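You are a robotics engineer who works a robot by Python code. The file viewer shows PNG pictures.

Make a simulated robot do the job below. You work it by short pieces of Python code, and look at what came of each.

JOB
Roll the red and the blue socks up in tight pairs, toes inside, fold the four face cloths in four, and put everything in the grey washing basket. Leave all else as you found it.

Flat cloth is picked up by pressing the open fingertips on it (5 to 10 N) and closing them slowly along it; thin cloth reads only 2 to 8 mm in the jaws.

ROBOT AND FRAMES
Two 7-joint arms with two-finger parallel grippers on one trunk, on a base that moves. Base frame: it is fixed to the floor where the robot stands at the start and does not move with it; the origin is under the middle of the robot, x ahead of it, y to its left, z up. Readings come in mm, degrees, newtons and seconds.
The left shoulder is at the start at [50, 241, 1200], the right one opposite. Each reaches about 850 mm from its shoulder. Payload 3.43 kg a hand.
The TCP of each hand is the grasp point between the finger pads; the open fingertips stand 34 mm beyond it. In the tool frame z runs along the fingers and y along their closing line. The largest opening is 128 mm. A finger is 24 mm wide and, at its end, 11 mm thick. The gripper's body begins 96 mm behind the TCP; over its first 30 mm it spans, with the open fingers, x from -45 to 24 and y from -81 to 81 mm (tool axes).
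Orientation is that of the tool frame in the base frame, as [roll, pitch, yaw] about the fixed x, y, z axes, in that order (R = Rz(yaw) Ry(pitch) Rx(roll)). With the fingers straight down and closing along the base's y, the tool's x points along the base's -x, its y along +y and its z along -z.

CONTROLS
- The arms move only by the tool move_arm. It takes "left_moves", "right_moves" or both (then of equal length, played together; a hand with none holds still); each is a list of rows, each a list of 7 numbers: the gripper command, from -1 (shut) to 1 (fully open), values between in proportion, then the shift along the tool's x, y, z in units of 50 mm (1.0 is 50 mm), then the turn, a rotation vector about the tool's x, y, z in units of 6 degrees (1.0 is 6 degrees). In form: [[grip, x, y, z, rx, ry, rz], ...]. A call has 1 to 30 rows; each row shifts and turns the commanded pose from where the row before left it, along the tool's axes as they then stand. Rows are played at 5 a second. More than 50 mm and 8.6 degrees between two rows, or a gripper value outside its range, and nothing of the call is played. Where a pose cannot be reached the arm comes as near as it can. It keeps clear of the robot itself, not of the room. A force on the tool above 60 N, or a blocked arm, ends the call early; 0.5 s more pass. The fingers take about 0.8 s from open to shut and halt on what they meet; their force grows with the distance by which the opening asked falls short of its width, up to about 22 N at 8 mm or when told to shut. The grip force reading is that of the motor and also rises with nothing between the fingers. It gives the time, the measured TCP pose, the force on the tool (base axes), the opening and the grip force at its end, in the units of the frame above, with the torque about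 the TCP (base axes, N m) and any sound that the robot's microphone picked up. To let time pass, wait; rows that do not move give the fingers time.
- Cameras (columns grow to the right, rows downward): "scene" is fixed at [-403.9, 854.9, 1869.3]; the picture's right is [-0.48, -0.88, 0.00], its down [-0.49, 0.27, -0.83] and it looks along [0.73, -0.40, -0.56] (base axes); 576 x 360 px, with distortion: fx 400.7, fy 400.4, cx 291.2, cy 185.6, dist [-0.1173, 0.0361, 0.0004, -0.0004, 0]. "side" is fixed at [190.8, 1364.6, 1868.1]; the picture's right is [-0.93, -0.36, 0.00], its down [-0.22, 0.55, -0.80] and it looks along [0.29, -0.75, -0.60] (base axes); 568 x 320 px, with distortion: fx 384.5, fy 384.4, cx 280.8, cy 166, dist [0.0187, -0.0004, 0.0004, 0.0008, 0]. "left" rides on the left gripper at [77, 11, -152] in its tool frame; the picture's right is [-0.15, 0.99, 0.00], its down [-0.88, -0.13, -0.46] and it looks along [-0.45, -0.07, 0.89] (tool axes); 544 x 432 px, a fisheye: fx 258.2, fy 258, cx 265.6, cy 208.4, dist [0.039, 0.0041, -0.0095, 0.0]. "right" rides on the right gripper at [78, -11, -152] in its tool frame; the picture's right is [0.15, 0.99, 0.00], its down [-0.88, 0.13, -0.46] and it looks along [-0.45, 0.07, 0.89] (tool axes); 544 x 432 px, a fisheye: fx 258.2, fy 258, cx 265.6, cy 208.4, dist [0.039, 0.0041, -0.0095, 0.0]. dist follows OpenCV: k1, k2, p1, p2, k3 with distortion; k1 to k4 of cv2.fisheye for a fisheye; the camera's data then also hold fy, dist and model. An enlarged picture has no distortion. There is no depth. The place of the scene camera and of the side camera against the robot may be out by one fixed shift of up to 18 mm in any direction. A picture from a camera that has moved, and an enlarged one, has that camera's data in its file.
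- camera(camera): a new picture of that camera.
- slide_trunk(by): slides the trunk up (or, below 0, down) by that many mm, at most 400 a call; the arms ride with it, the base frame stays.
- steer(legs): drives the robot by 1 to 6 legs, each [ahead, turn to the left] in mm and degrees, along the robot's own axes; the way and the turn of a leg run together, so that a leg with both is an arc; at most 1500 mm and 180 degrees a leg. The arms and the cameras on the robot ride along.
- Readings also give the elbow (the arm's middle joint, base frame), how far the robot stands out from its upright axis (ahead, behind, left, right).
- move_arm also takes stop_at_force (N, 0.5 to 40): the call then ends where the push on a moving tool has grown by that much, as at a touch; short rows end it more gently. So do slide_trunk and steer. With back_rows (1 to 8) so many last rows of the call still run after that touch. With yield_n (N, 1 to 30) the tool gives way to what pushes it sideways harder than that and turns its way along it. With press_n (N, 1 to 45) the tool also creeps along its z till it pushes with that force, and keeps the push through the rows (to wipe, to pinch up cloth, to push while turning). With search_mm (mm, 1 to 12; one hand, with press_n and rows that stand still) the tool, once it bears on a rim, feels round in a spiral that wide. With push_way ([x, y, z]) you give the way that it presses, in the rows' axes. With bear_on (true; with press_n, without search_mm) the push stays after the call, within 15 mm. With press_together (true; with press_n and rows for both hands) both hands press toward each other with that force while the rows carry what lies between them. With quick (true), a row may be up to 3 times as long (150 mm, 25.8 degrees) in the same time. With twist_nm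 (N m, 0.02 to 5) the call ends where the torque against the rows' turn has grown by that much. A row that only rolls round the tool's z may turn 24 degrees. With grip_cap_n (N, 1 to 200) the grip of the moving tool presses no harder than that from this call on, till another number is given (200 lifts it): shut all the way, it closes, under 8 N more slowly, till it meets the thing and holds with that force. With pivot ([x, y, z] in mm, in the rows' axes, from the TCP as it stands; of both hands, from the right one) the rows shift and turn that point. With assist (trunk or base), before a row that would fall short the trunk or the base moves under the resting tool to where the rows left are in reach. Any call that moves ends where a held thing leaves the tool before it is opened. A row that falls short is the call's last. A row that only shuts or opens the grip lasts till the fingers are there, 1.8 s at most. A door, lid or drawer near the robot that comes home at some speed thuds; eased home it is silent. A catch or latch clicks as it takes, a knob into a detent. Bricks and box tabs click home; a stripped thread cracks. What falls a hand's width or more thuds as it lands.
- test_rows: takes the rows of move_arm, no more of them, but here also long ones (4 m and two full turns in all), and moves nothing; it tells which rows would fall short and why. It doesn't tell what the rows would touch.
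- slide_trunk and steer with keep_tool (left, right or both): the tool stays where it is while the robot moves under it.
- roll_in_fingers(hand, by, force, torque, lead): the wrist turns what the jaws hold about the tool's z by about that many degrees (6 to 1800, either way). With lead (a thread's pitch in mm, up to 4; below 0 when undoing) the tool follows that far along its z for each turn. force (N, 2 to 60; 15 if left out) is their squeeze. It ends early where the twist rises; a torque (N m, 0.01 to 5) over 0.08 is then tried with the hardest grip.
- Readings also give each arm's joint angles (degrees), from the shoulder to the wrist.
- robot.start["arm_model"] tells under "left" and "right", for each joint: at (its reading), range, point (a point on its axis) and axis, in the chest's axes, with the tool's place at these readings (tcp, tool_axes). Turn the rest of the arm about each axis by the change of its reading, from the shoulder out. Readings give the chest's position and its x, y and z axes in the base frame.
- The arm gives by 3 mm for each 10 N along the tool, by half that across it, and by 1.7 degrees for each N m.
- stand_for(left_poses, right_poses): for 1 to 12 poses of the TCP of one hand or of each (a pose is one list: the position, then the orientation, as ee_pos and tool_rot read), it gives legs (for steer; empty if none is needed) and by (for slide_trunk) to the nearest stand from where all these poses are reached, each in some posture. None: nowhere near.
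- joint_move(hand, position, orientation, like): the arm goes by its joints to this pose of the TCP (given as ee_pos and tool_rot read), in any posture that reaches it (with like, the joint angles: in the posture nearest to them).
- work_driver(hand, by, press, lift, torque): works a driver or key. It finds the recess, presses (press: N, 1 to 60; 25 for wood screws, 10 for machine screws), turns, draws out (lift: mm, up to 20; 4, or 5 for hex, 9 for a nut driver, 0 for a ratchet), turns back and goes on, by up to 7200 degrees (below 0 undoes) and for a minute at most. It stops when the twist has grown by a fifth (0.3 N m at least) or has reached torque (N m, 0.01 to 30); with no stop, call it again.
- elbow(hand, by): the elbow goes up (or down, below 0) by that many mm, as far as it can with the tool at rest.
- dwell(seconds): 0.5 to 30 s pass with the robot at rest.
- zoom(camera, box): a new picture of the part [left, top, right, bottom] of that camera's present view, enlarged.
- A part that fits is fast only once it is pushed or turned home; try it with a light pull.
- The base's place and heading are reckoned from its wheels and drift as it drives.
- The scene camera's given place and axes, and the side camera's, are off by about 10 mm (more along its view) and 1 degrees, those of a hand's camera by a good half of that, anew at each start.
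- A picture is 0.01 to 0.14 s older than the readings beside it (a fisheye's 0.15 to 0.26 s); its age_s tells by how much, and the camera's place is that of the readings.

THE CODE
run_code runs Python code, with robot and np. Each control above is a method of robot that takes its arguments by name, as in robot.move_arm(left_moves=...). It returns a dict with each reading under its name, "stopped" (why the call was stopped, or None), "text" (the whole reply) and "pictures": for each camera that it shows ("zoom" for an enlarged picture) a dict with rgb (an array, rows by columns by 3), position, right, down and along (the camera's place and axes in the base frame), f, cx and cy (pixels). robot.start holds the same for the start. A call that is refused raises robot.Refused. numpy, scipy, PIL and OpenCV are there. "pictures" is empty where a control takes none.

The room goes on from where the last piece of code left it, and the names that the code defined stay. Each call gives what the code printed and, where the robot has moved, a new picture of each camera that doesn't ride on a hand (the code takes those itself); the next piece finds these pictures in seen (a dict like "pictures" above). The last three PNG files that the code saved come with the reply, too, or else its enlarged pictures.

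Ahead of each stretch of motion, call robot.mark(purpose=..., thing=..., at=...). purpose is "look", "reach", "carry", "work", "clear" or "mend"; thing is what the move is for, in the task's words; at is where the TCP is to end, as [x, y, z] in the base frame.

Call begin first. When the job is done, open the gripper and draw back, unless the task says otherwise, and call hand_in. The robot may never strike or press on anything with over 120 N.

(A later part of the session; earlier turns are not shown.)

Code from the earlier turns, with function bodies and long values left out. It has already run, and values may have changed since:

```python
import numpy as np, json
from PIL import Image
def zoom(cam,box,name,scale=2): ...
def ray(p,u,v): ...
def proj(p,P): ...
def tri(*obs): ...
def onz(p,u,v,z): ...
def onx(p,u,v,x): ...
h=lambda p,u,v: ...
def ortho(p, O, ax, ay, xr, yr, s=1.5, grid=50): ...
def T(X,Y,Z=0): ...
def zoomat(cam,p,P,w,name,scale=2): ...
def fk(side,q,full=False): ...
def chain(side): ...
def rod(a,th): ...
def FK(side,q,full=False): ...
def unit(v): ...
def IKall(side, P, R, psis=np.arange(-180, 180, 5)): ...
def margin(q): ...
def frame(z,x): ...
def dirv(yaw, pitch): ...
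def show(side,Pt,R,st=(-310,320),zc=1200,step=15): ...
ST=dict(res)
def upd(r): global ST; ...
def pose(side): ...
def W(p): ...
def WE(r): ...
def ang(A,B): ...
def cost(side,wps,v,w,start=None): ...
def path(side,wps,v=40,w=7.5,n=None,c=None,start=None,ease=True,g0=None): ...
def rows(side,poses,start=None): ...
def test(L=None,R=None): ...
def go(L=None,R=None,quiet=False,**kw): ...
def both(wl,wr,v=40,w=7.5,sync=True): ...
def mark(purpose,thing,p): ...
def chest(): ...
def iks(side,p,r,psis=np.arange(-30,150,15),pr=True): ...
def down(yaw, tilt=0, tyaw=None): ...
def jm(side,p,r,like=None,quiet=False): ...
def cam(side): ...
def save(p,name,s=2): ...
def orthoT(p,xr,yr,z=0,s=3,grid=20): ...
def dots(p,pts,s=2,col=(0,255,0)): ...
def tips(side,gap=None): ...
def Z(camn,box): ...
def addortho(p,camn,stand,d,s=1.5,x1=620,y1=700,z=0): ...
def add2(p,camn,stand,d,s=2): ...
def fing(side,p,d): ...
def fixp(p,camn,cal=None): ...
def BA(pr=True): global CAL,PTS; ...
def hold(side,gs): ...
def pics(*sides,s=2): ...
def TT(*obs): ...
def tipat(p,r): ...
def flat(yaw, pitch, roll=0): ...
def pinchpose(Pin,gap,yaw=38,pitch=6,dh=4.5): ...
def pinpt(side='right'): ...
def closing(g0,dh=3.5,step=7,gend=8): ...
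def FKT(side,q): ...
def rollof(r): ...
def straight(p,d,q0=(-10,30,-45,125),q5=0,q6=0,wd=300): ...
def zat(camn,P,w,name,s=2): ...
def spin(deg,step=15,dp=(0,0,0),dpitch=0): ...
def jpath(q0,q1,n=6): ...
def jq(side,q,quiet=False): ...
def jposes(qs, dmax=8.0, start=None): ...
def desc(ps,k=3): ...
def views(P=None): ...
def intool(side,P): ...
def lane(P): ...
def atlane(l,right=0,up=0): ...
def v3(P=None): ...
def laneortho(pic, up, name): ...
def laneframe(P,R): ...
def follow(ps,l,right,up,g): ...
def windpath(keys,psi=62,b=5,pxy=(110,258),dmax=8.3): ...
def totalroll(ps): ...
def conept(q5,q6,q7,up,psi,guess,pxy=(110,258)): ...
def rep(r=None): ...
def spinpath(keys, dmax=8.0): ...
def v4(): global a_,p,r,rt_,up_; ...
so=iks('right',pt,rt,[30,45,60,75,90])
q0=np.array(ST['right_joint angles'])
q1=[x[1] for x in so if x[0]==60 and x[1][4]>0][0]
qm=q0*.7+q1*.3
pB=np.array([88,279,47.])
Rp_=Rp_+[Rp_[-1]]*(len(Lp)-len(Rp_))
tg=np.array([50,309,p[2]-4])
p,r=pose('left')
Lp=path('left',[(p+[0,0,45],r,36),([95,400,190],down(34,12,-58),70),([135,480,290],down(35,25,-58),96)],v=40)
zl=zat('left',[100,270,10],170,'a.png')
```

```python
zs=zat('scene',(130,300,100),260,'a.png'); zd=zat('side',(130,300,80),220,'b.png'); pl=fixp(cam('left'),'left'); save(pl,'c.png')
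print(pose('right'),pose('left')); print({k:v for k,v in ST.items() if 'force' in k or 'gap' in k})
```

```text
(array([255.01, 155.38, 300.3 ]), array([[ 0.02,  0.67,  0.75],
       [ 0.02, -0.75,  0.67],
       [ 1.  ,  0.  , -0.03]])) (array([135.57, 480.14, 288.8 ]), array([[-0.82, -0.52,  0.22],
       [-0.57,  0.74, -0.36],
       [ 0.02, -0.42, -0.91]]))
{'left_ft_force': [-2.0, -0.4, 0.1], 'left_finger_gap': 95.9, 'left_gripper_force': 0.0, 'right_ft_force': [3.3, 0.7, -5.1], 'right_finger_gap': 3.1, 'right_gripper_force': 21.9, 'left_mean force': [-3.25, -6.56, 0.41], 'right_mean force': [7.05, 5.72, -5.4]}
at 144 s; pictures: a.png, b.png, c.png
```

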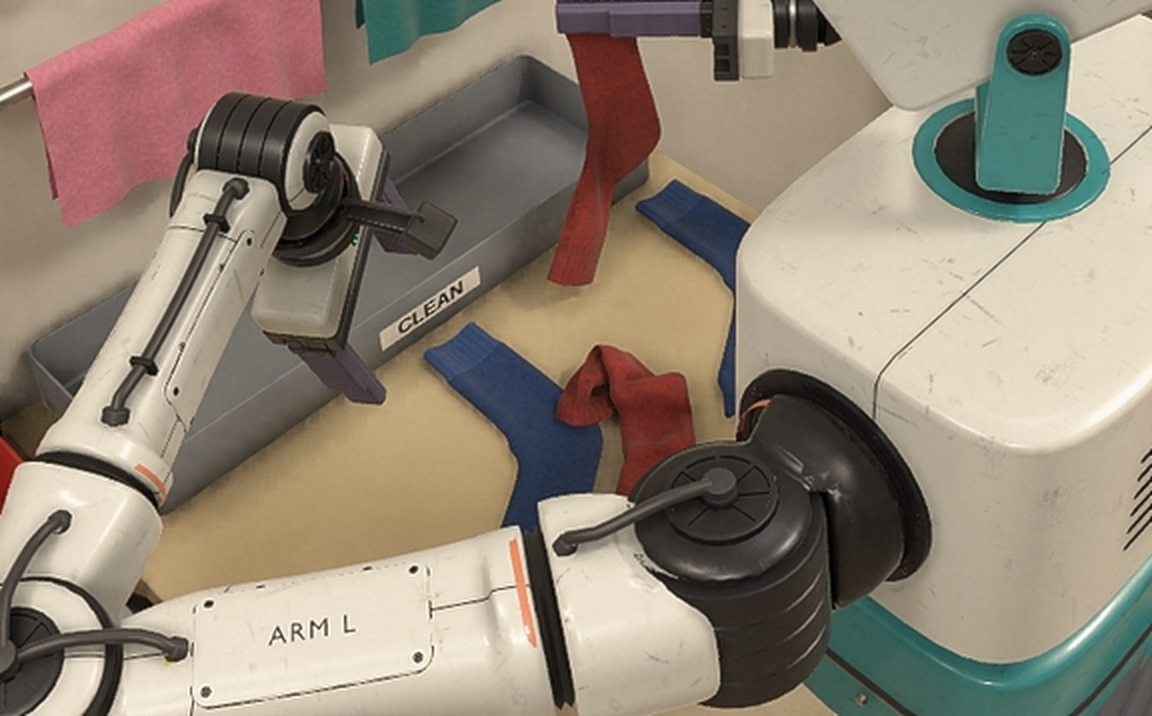

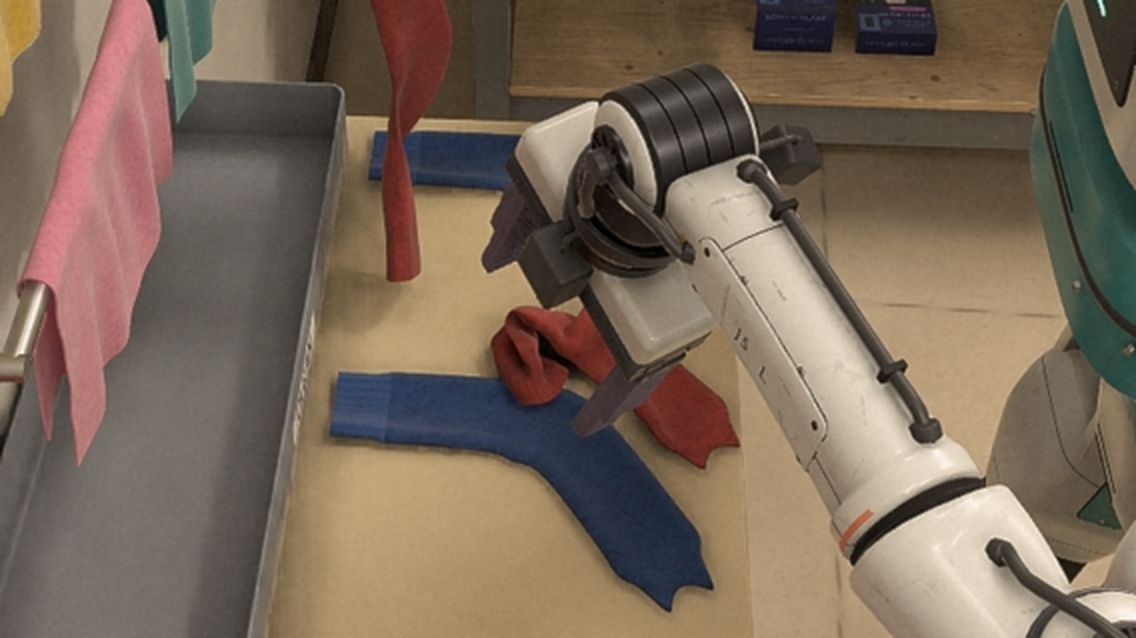

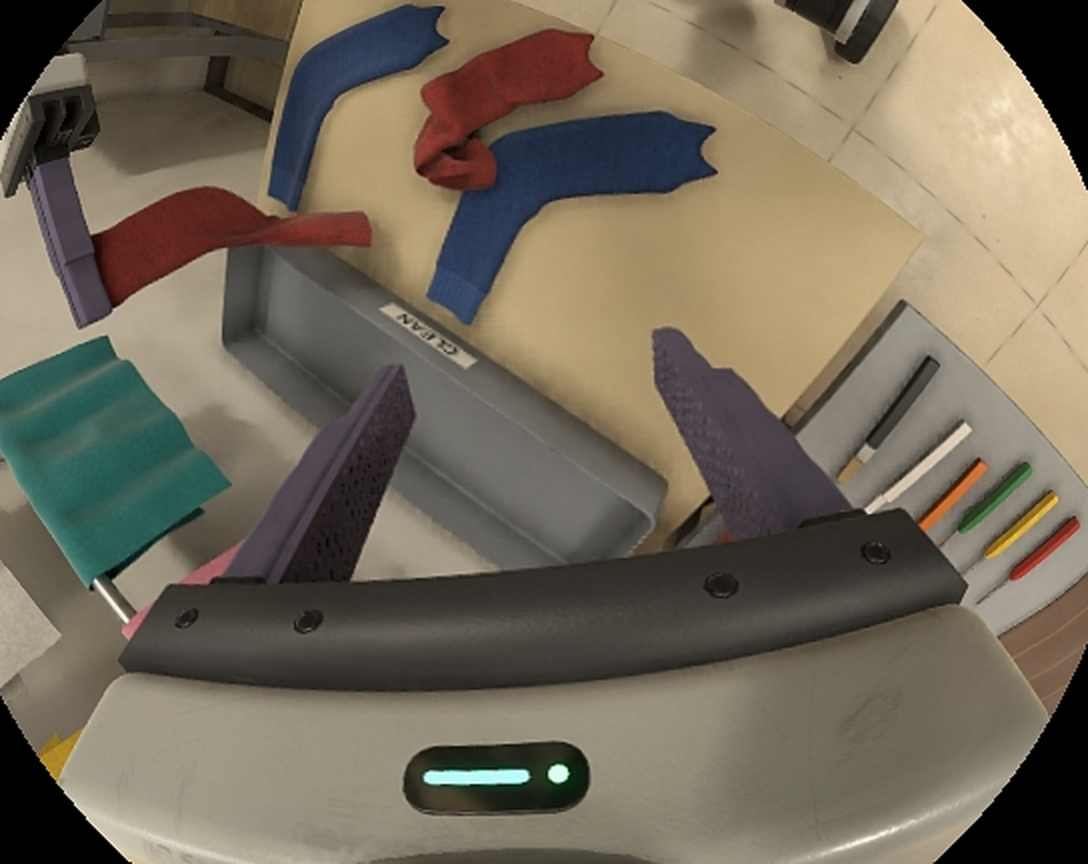

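```python
zl=zat('left',(80,310,5),170,'a.png')
Image.fromarray(orthoT(zl,(-10,210),(190,430),z=5,s=4,grid=10)).save('b.png')
save(Z('right',[130,60,430,360]),'c.png')
```

```text
at 144 s; pictures: a.png, b.png, c.png
```

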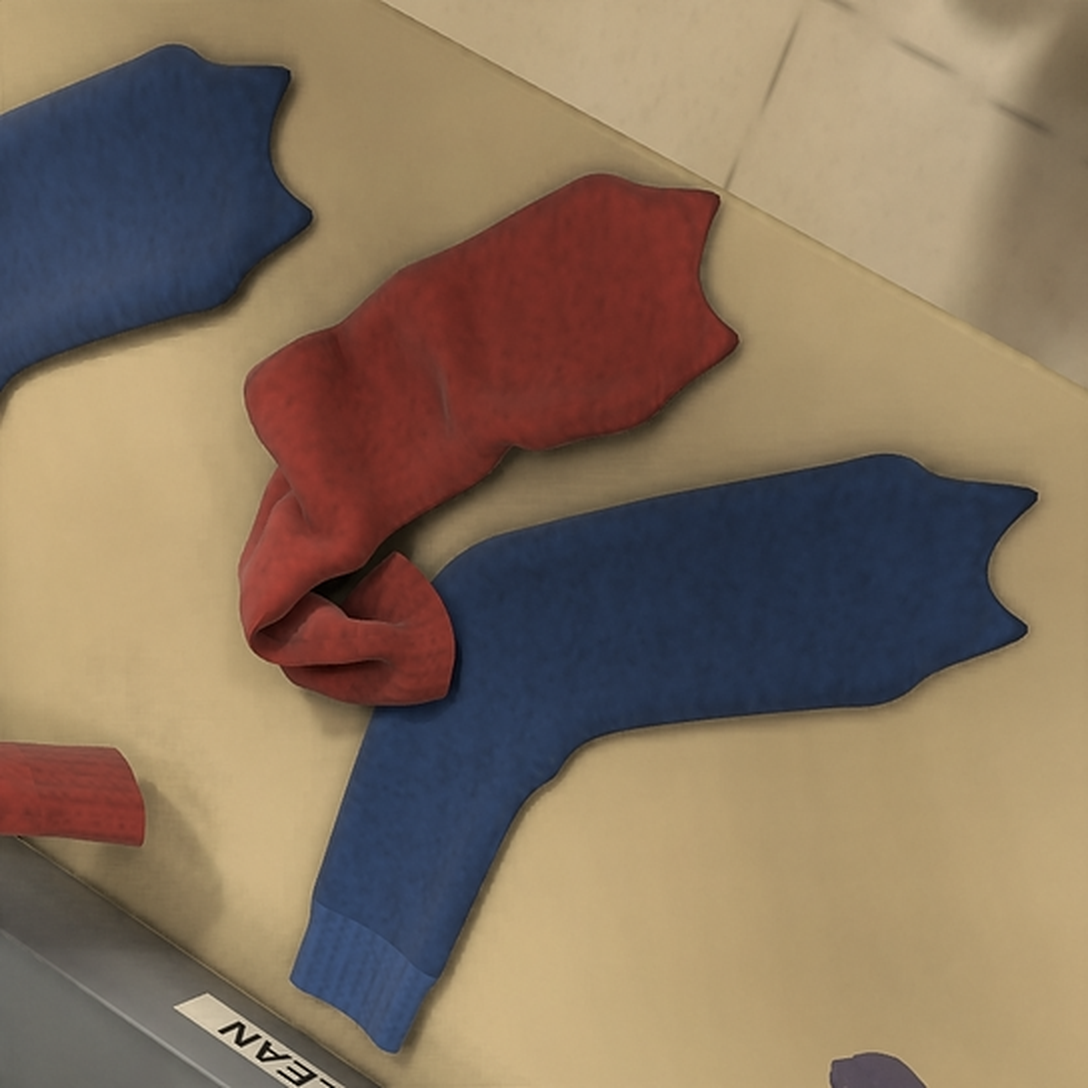

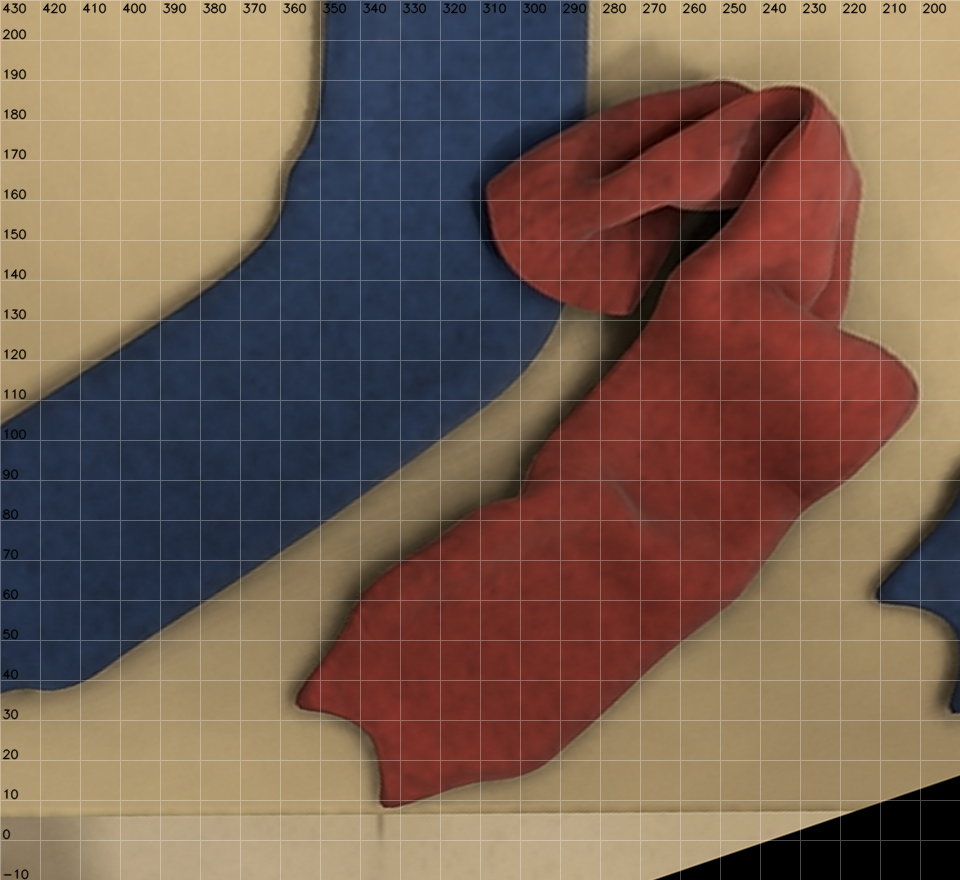

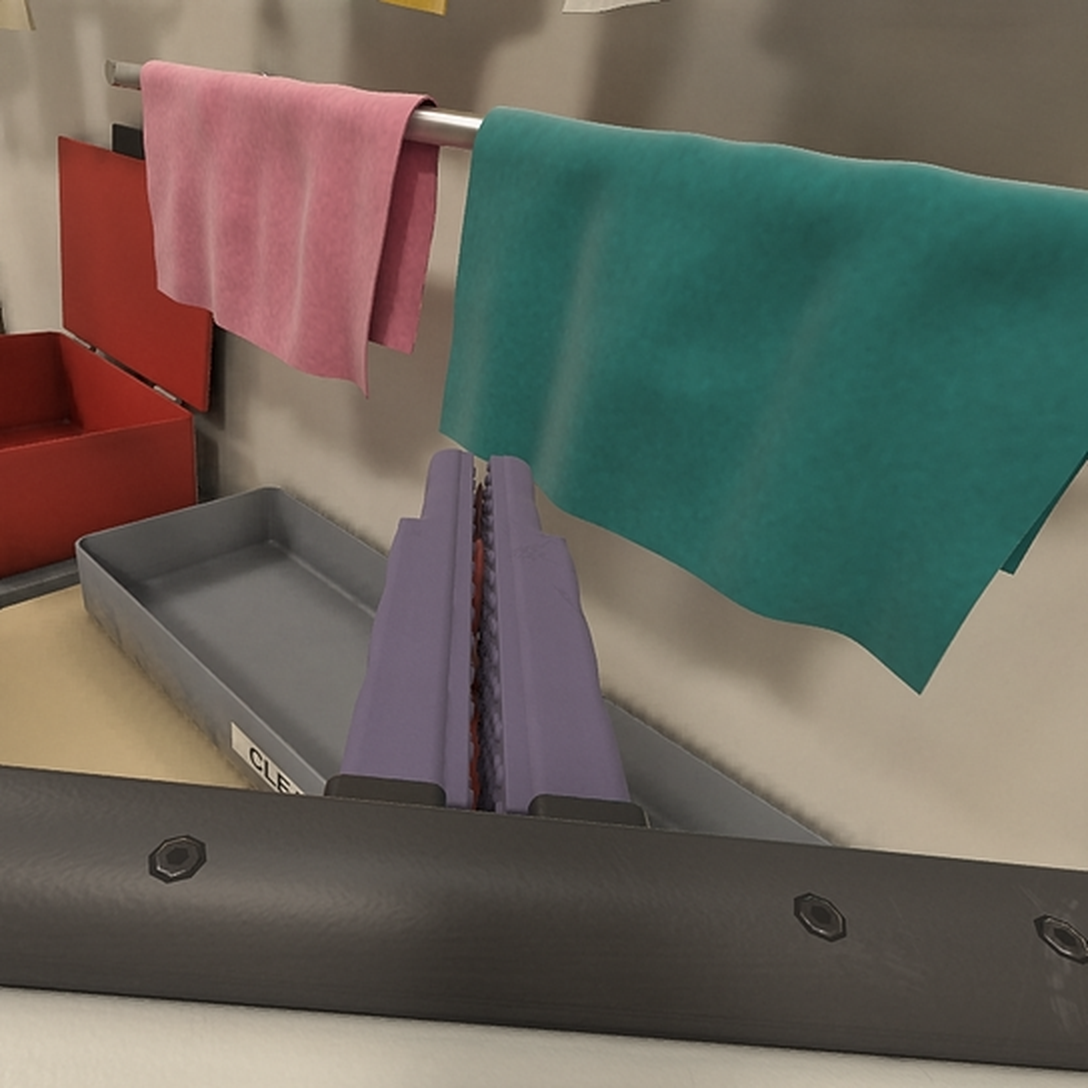

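```python
Pin=np.array([85,315,9.]); Pf,rf=pinchpose(Pin,3,yaw=40,pitch=6,dh=0)
print(Pf)
R=path('right',[((190,150,240),flat(42,3),0),((122,208,135),flat(41,5),0),(Pf+[10,-13,30],rf,0),(Pf+[0,0,7],rf,0)],v=32)
test(R=R)
```

```text
[ 58.13 296.37  24.49]
test 13 rows: right hand would fall short: row 12 (row 12: the arm would meet the robot's body; short by 5.0 mm and 0.0 degrees; another posture of the arm reaches the last pose; with assist the robot looks for a place from which the rows are in reach)
at 144 s; pictures: scene, side
```

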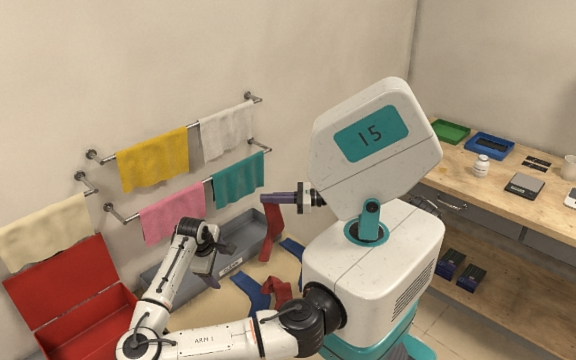

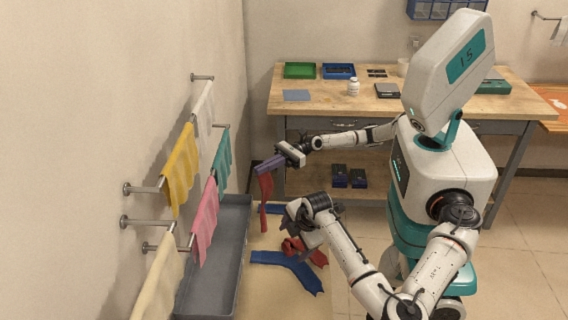

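```python
for yaw in (42,44,46):
    Pf,rf=pinchpose(Pin,3,yaw=yaw,pitch=6,dh=0)
    R=path('right',[((190,150,240),flat(43,3),0),((122,208,135),flat(44,5),0),(Pf+[10,-13,30],rf,0),(Pf+[0,0,0],rf,0)],v=32)
    P2,r2=pinchpose(Pin-[0,0,3],50,yaw=yaw,pitch=6,dh=4); P3,r3=pinchpose(Pin-[0,0,3],8,yaw=yaw,pitch=6,dh=1.8)
    print(yaw,Pf,P2); test(R=R+[(P2,r2,50),(P3,r3,0)])
```

```text
42 [ 58.8  295.44  24.49] [ 43.46 312.22  19.83]
test 15 rows: every row is in reach
44 [ 59.49 294.54  24.49] [ 43.58 310.77  19.83]
test 15 rows: every row is in reach
46 [ 60.22 293.66  24.49] [ 43.75 309.33  19.83]
test 15 rows: every row is in reach
at 144 s; pictures: scene, side
```

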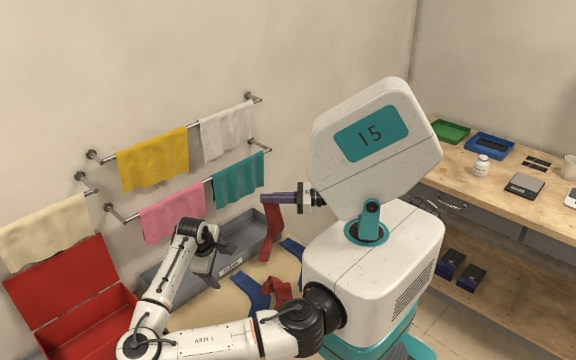

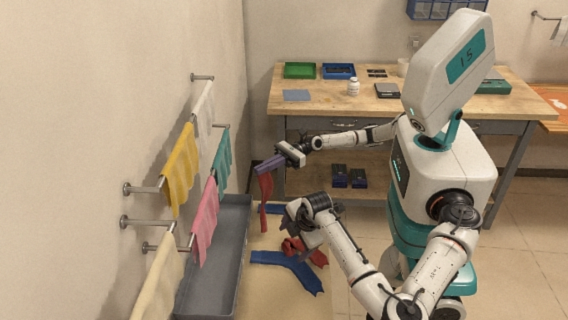

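```python
yaw=42.5
Pf,rf=pinchpose(Pin,3,yaw=yaw,pitch=6,dh=0)
R=path('right',[((190,150,240),flat(43,3),0),((122,208,135),flat(44,5),0),(Pf+[9,-12,32],rf,0),(Pf+[0,0,6],rf,0)],v=32)
mark('carry','red sock onto the other red sock',Pf)
go(R=R)
zl=zat('left',(80,300,10),170,'a.png')
Image.fromarray(orthoT(zl,(-10,250),(150,410),z=8,s=4,grid=10)).save('b.png')
zat('side',(80,300,20),110,'c.png');
```

```text
L p [135.6 480.  288.3] z [ 0.22 -0.36 -0.91] x [-0.82 -0.57  0.02] F [-2.2  0.2  0.2] gap 95.9 gf 0.1 q [ 84.  57. -72. 118.  92. -78.  95.]
R p [ 58.  296.1  30.8] z [ 0.73  0.68 -0.1 ] x [0.08 0.06 1.  ] F [ 3.  -3.7 -3.7] gap 3.1 gf 21.9 q [-26.   7. -17. 100. 112. -26.  62.]
t 147.0 stopped None chestz 1201.4 {}
at 147 s; pictures: scene, side, a.png, b.png, c.png
```

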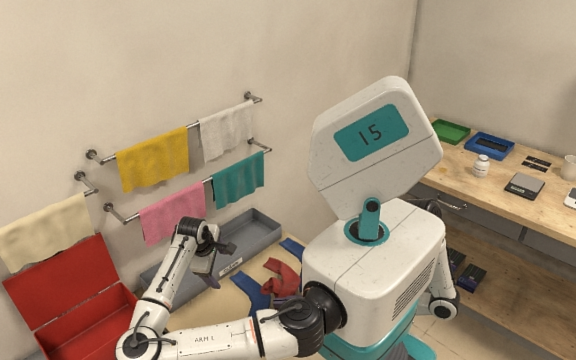

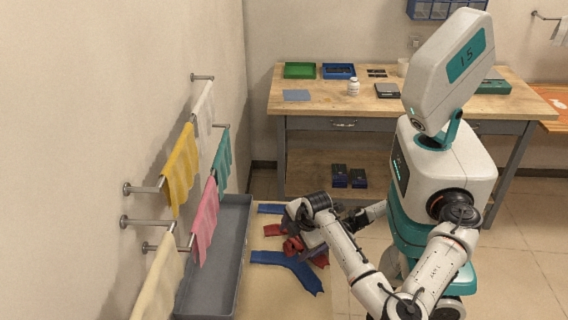

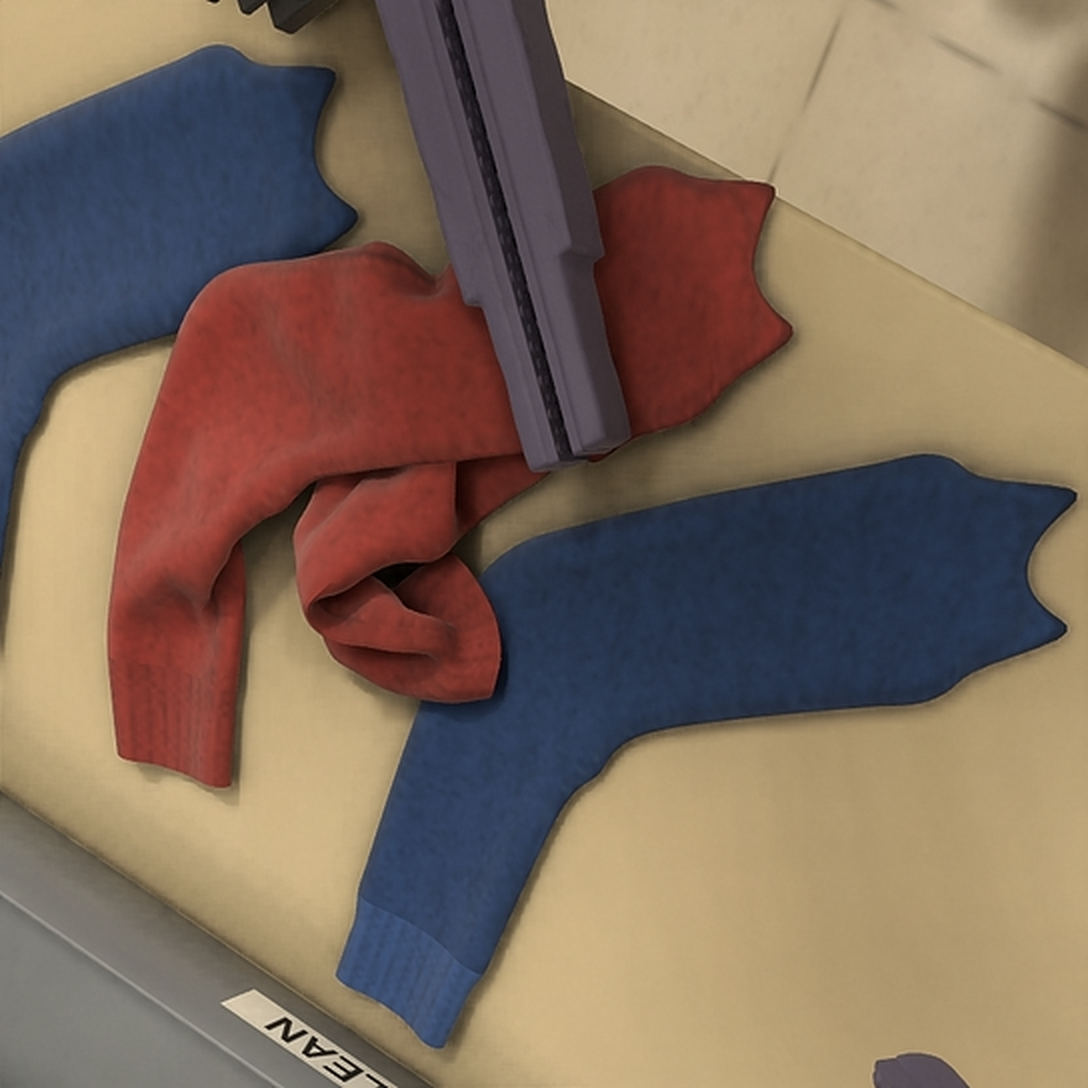

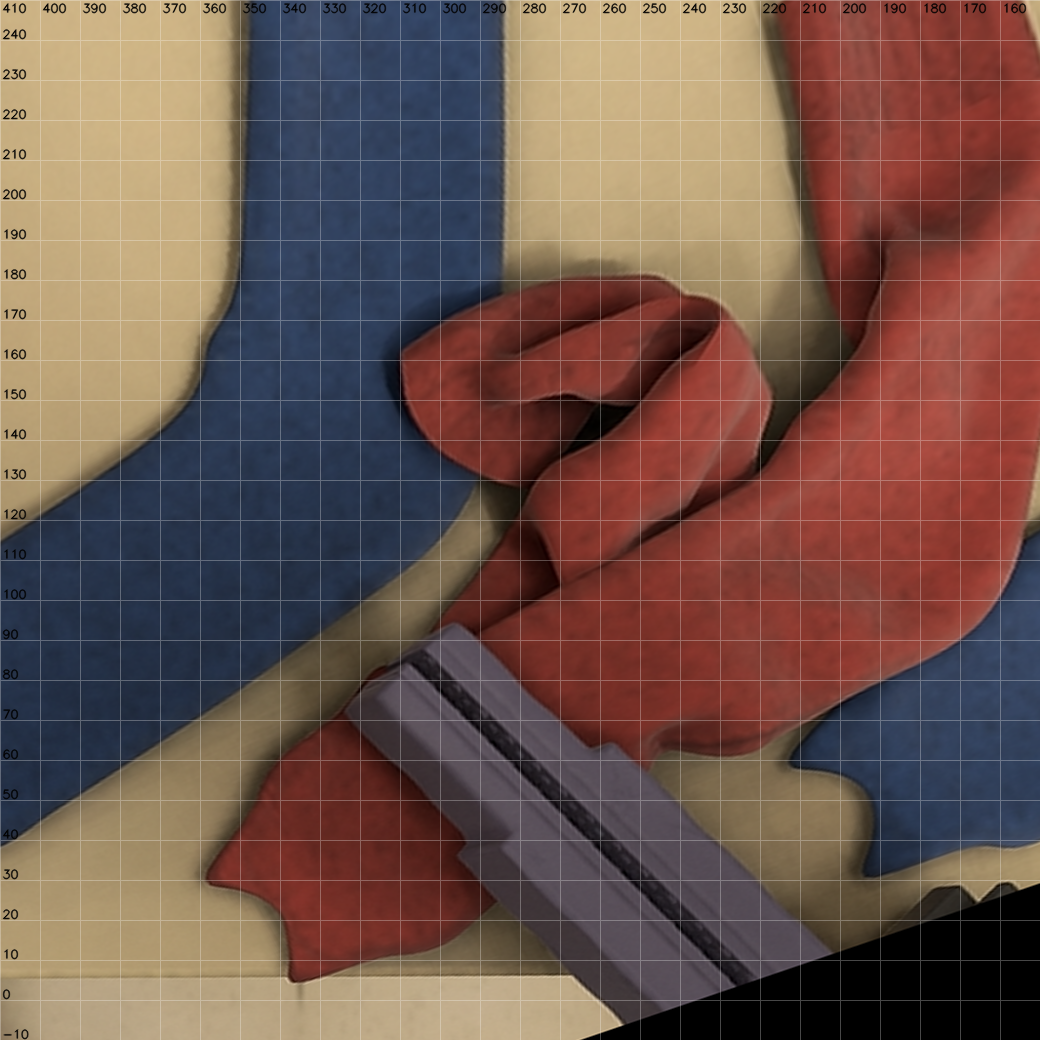

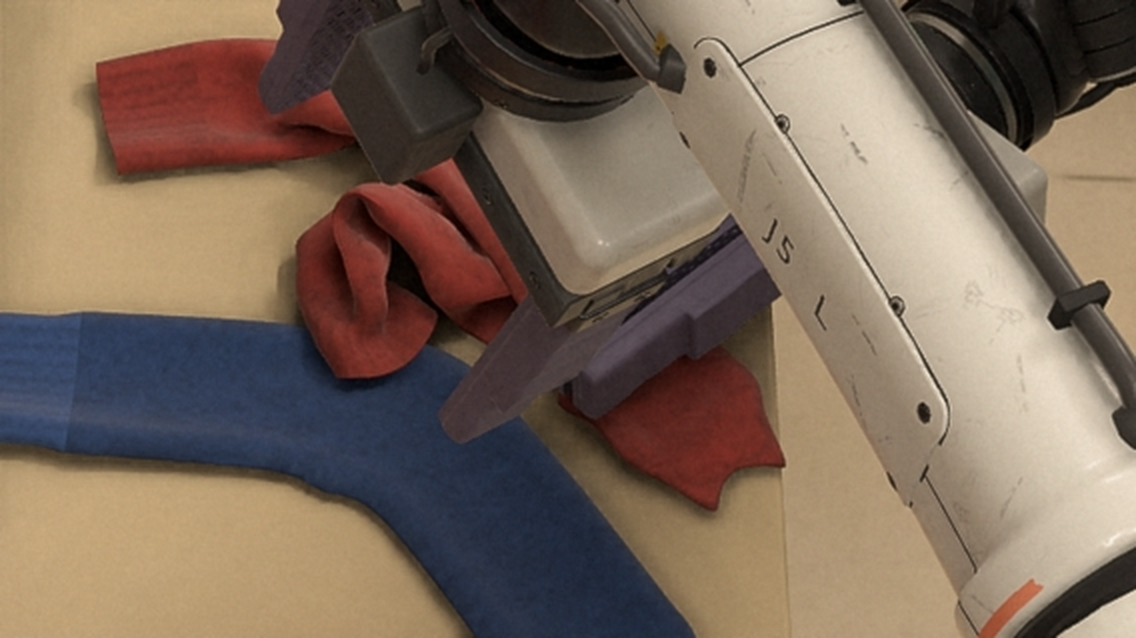

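```python
zl=zat('left',(70,310,10),80,'a.png')
zs=zat('side',(70,310,15),60,'b.png')
print(pinpt())
save(Z('right',[170,100,380,310]),'c.png')
```

```text
[ 82.96 317.24  15.48]
at 147 s; pictures: a.png, b.png, c.png
```

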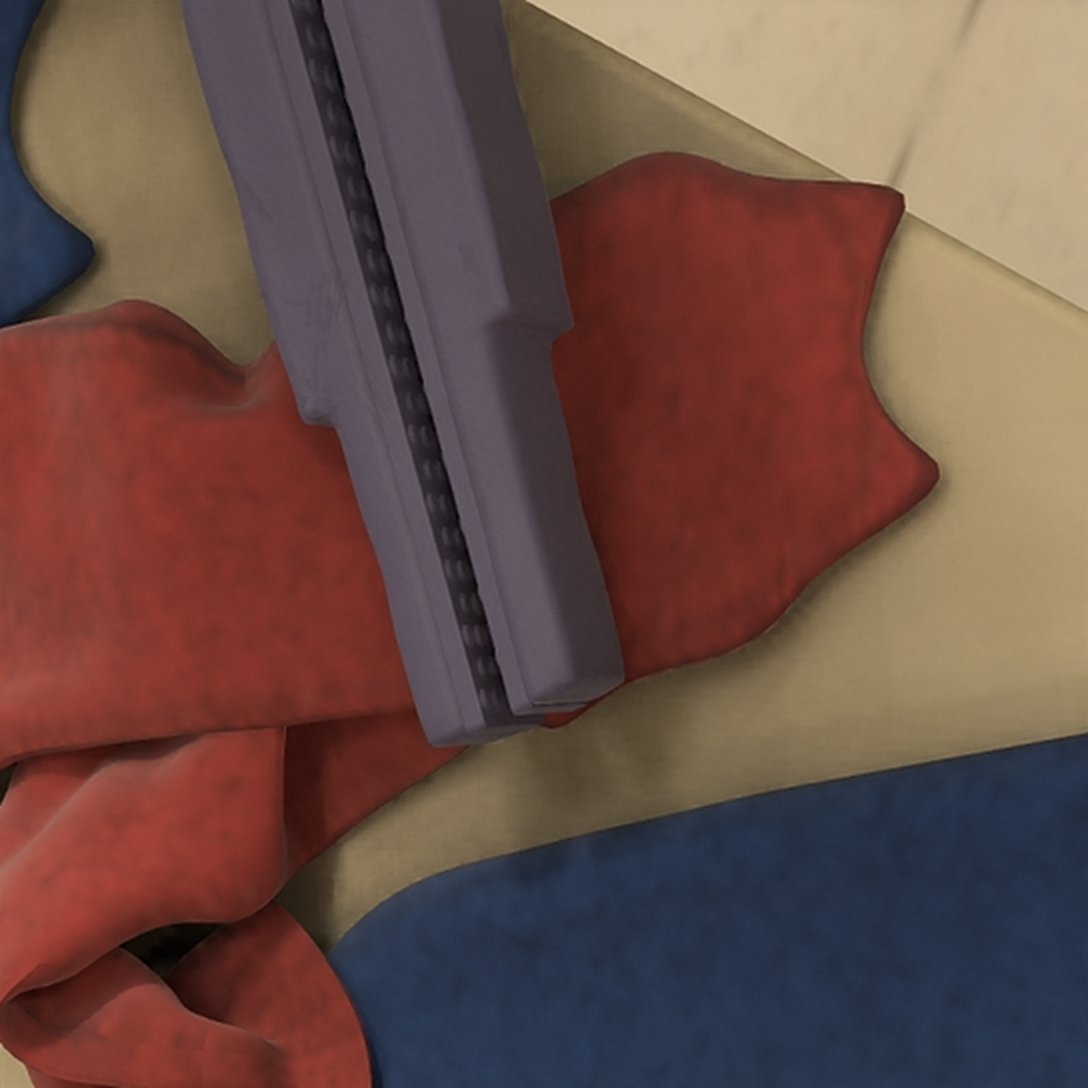

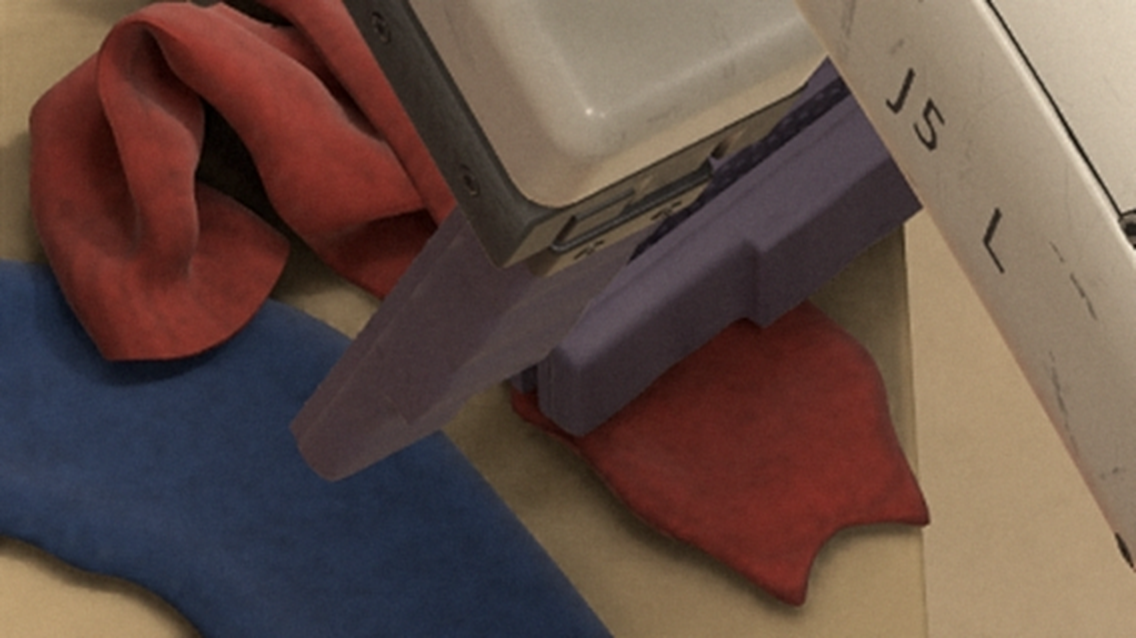

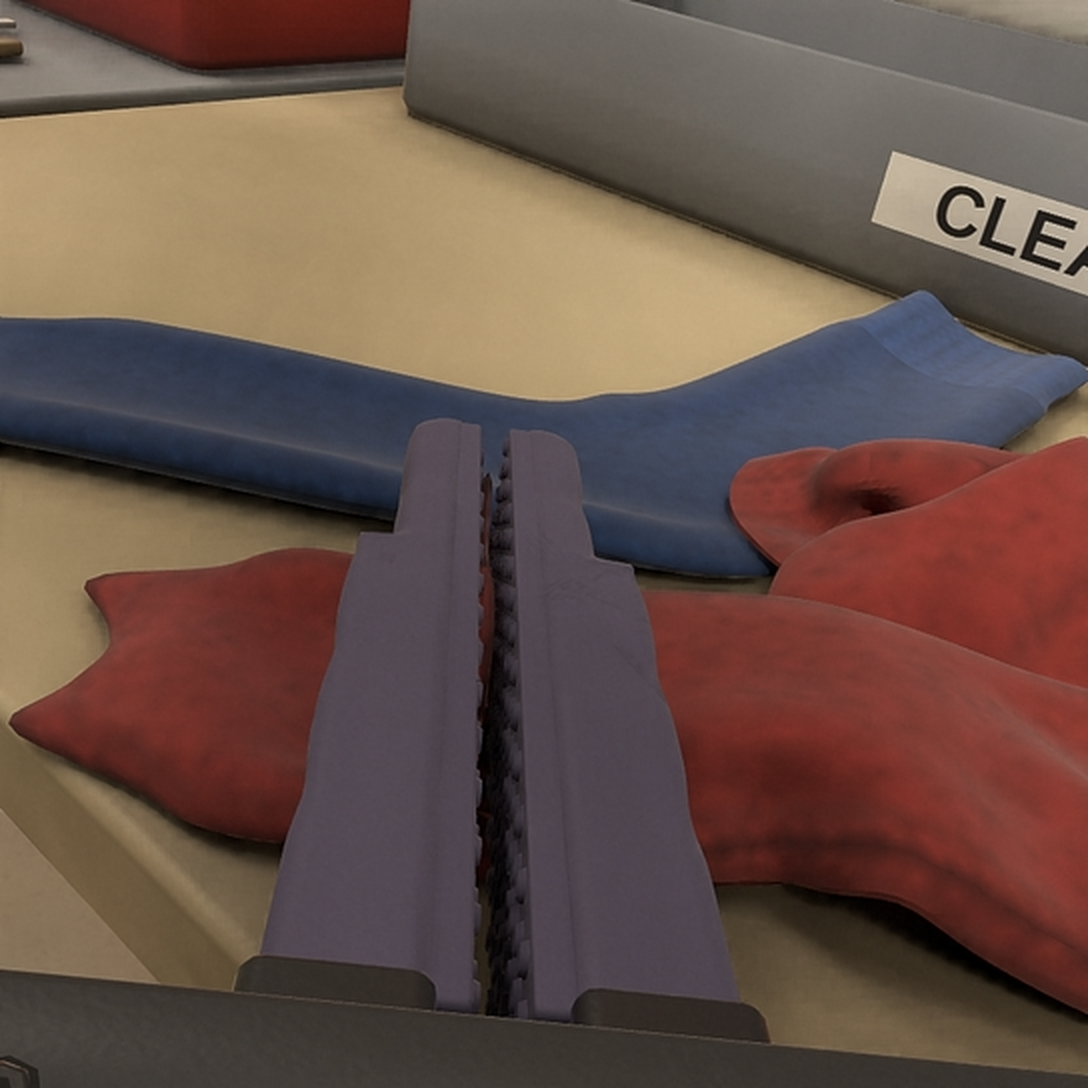

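```python
Pin=np.array([87.5,321,9.])
R=[pinchpose(Pin+[0,0,5.5],3,yaw,6,0)+(0,),pinchpose(Pin+[0,0,2],3,yaw,6,-0.3)+(0,),pinchpose(Pin,3,yaw,6,-0.6)+(0,)]
for g in (12,22,32,42,50,50): R.append(pinchpose(Pin,g,yaw,6,-0.03*g)+(g,))
t=test(R=R)
if 'every' in t:
    mark('reach','toes of both red socks',R[-1][0]); go(R=R)
    print(pinpt())
    zl=zat('left',(65,315,10),100,'a.png')
    save(Z('right',[150,100,380,310]),'b.png')
```

```text
test 9 rows: every row is in reach
L p [135.6 480.  288.4] z [ 0.22 -0.36 -0.91] x [-0.82 -0.57  0.02] F [-1.8  0.9  2.3] gap 95.9 gf 0.1 q [ 84.  57. -72. 118.  92. -78.  95.]
R p [ 47.3 316.3  25. ] z [ 0.74  0.67 -0.11] x [0.09 0.06 0.99] F [ 3.8 -1.9 -3.9] gap 50.3 gf 0.4 q [-21.  18. -34.  99. 161. -12.  22.]
t 150.8 stopped None chestz 1200.8 {}
[ 88.12 319.59   8.9 ]
at 151 s; pictures: scene, side, a.png, b.png
```

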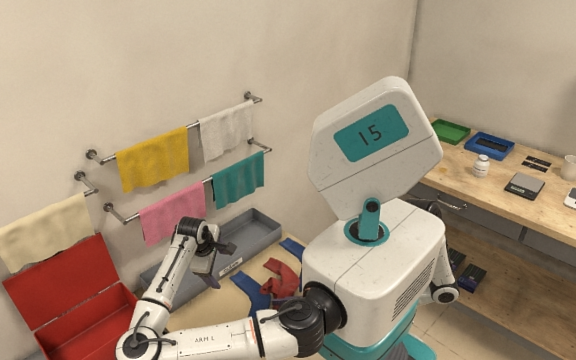

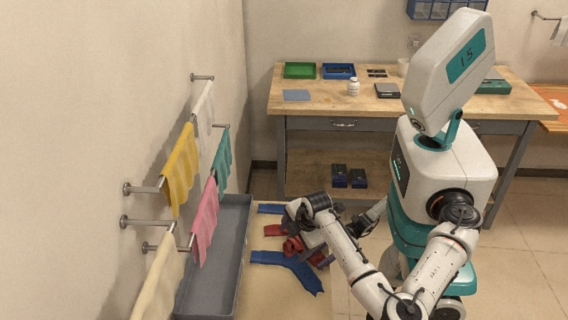

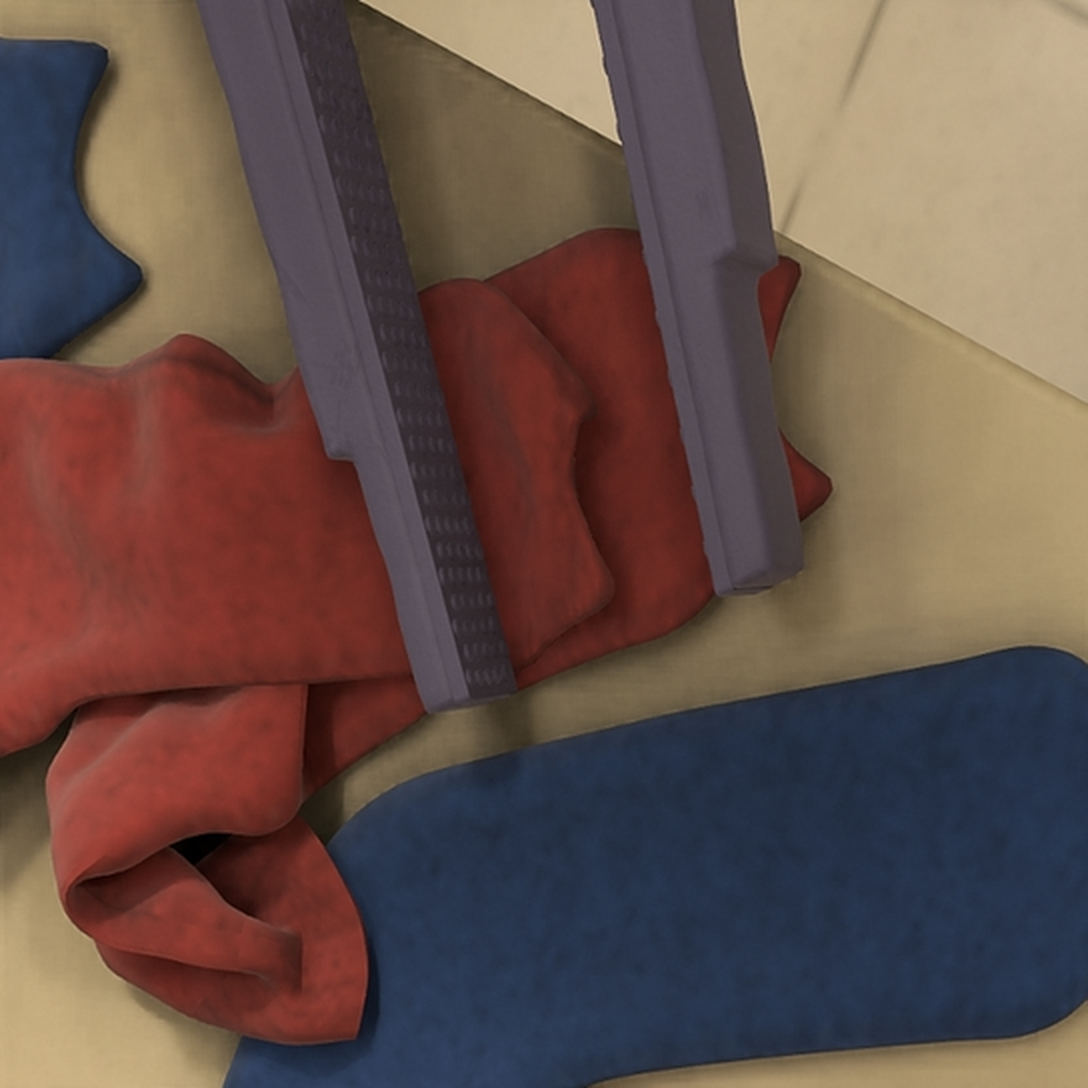

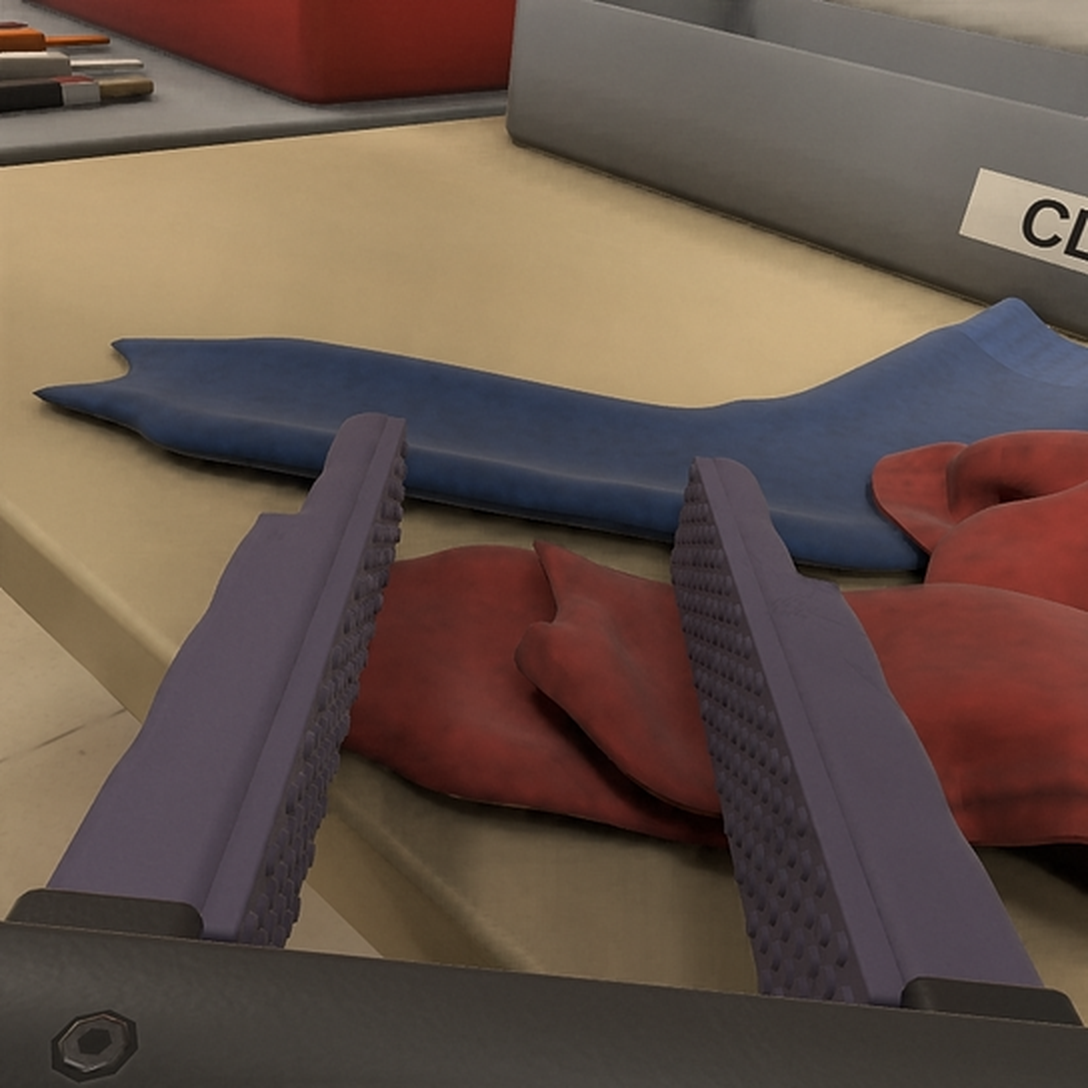

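```python
Pin=pinpt()
R=[pinchpose(Pin,50,yaw,6,1.2)+(50,)]+[pinchpose(Pin,50,yaw,6,3.7)+(50,)]*4
t=test(R=R)
if 'every' in t:
    r_=R[-1][1]
    mark('work','toes of both red socks',R[-1][0]); go(R=R,press_n=5,push_way=[float(x) for x in r_.T@[0,0,-1]])
    print(pinpt())
    zl=zat('left',(65,315,10),100,'a.png')
    save(Z('right',[150,100,380,310]),'b.png')
```

```text
test 5 rows: every row is in reach
L p [135.2 479.9 288.3] z [ 0.22 -0.36 -0.91] x [-0.82 -0.57  0.02] F [-2.1  0.8  2.1] gap 95.9 gf 0.0 q [ 84.  57. -72. 118.  92. -78.  95.]
R p [ 46.8 317.8  21.5] z [ 0.73  0.68 -0.09] x [0.03 0.09 1.  ] F [ 4.8 -2.6  5.9] gap 50.0 gf 0.1 q [-20.  18. -34.  97. 159. -16.  19.]
t 152.0 stopped None chestz 1200.8 {}
[ 88.32 321.64   7.86]
at 152 s; pictures: scene, side, a.png, b.png
```

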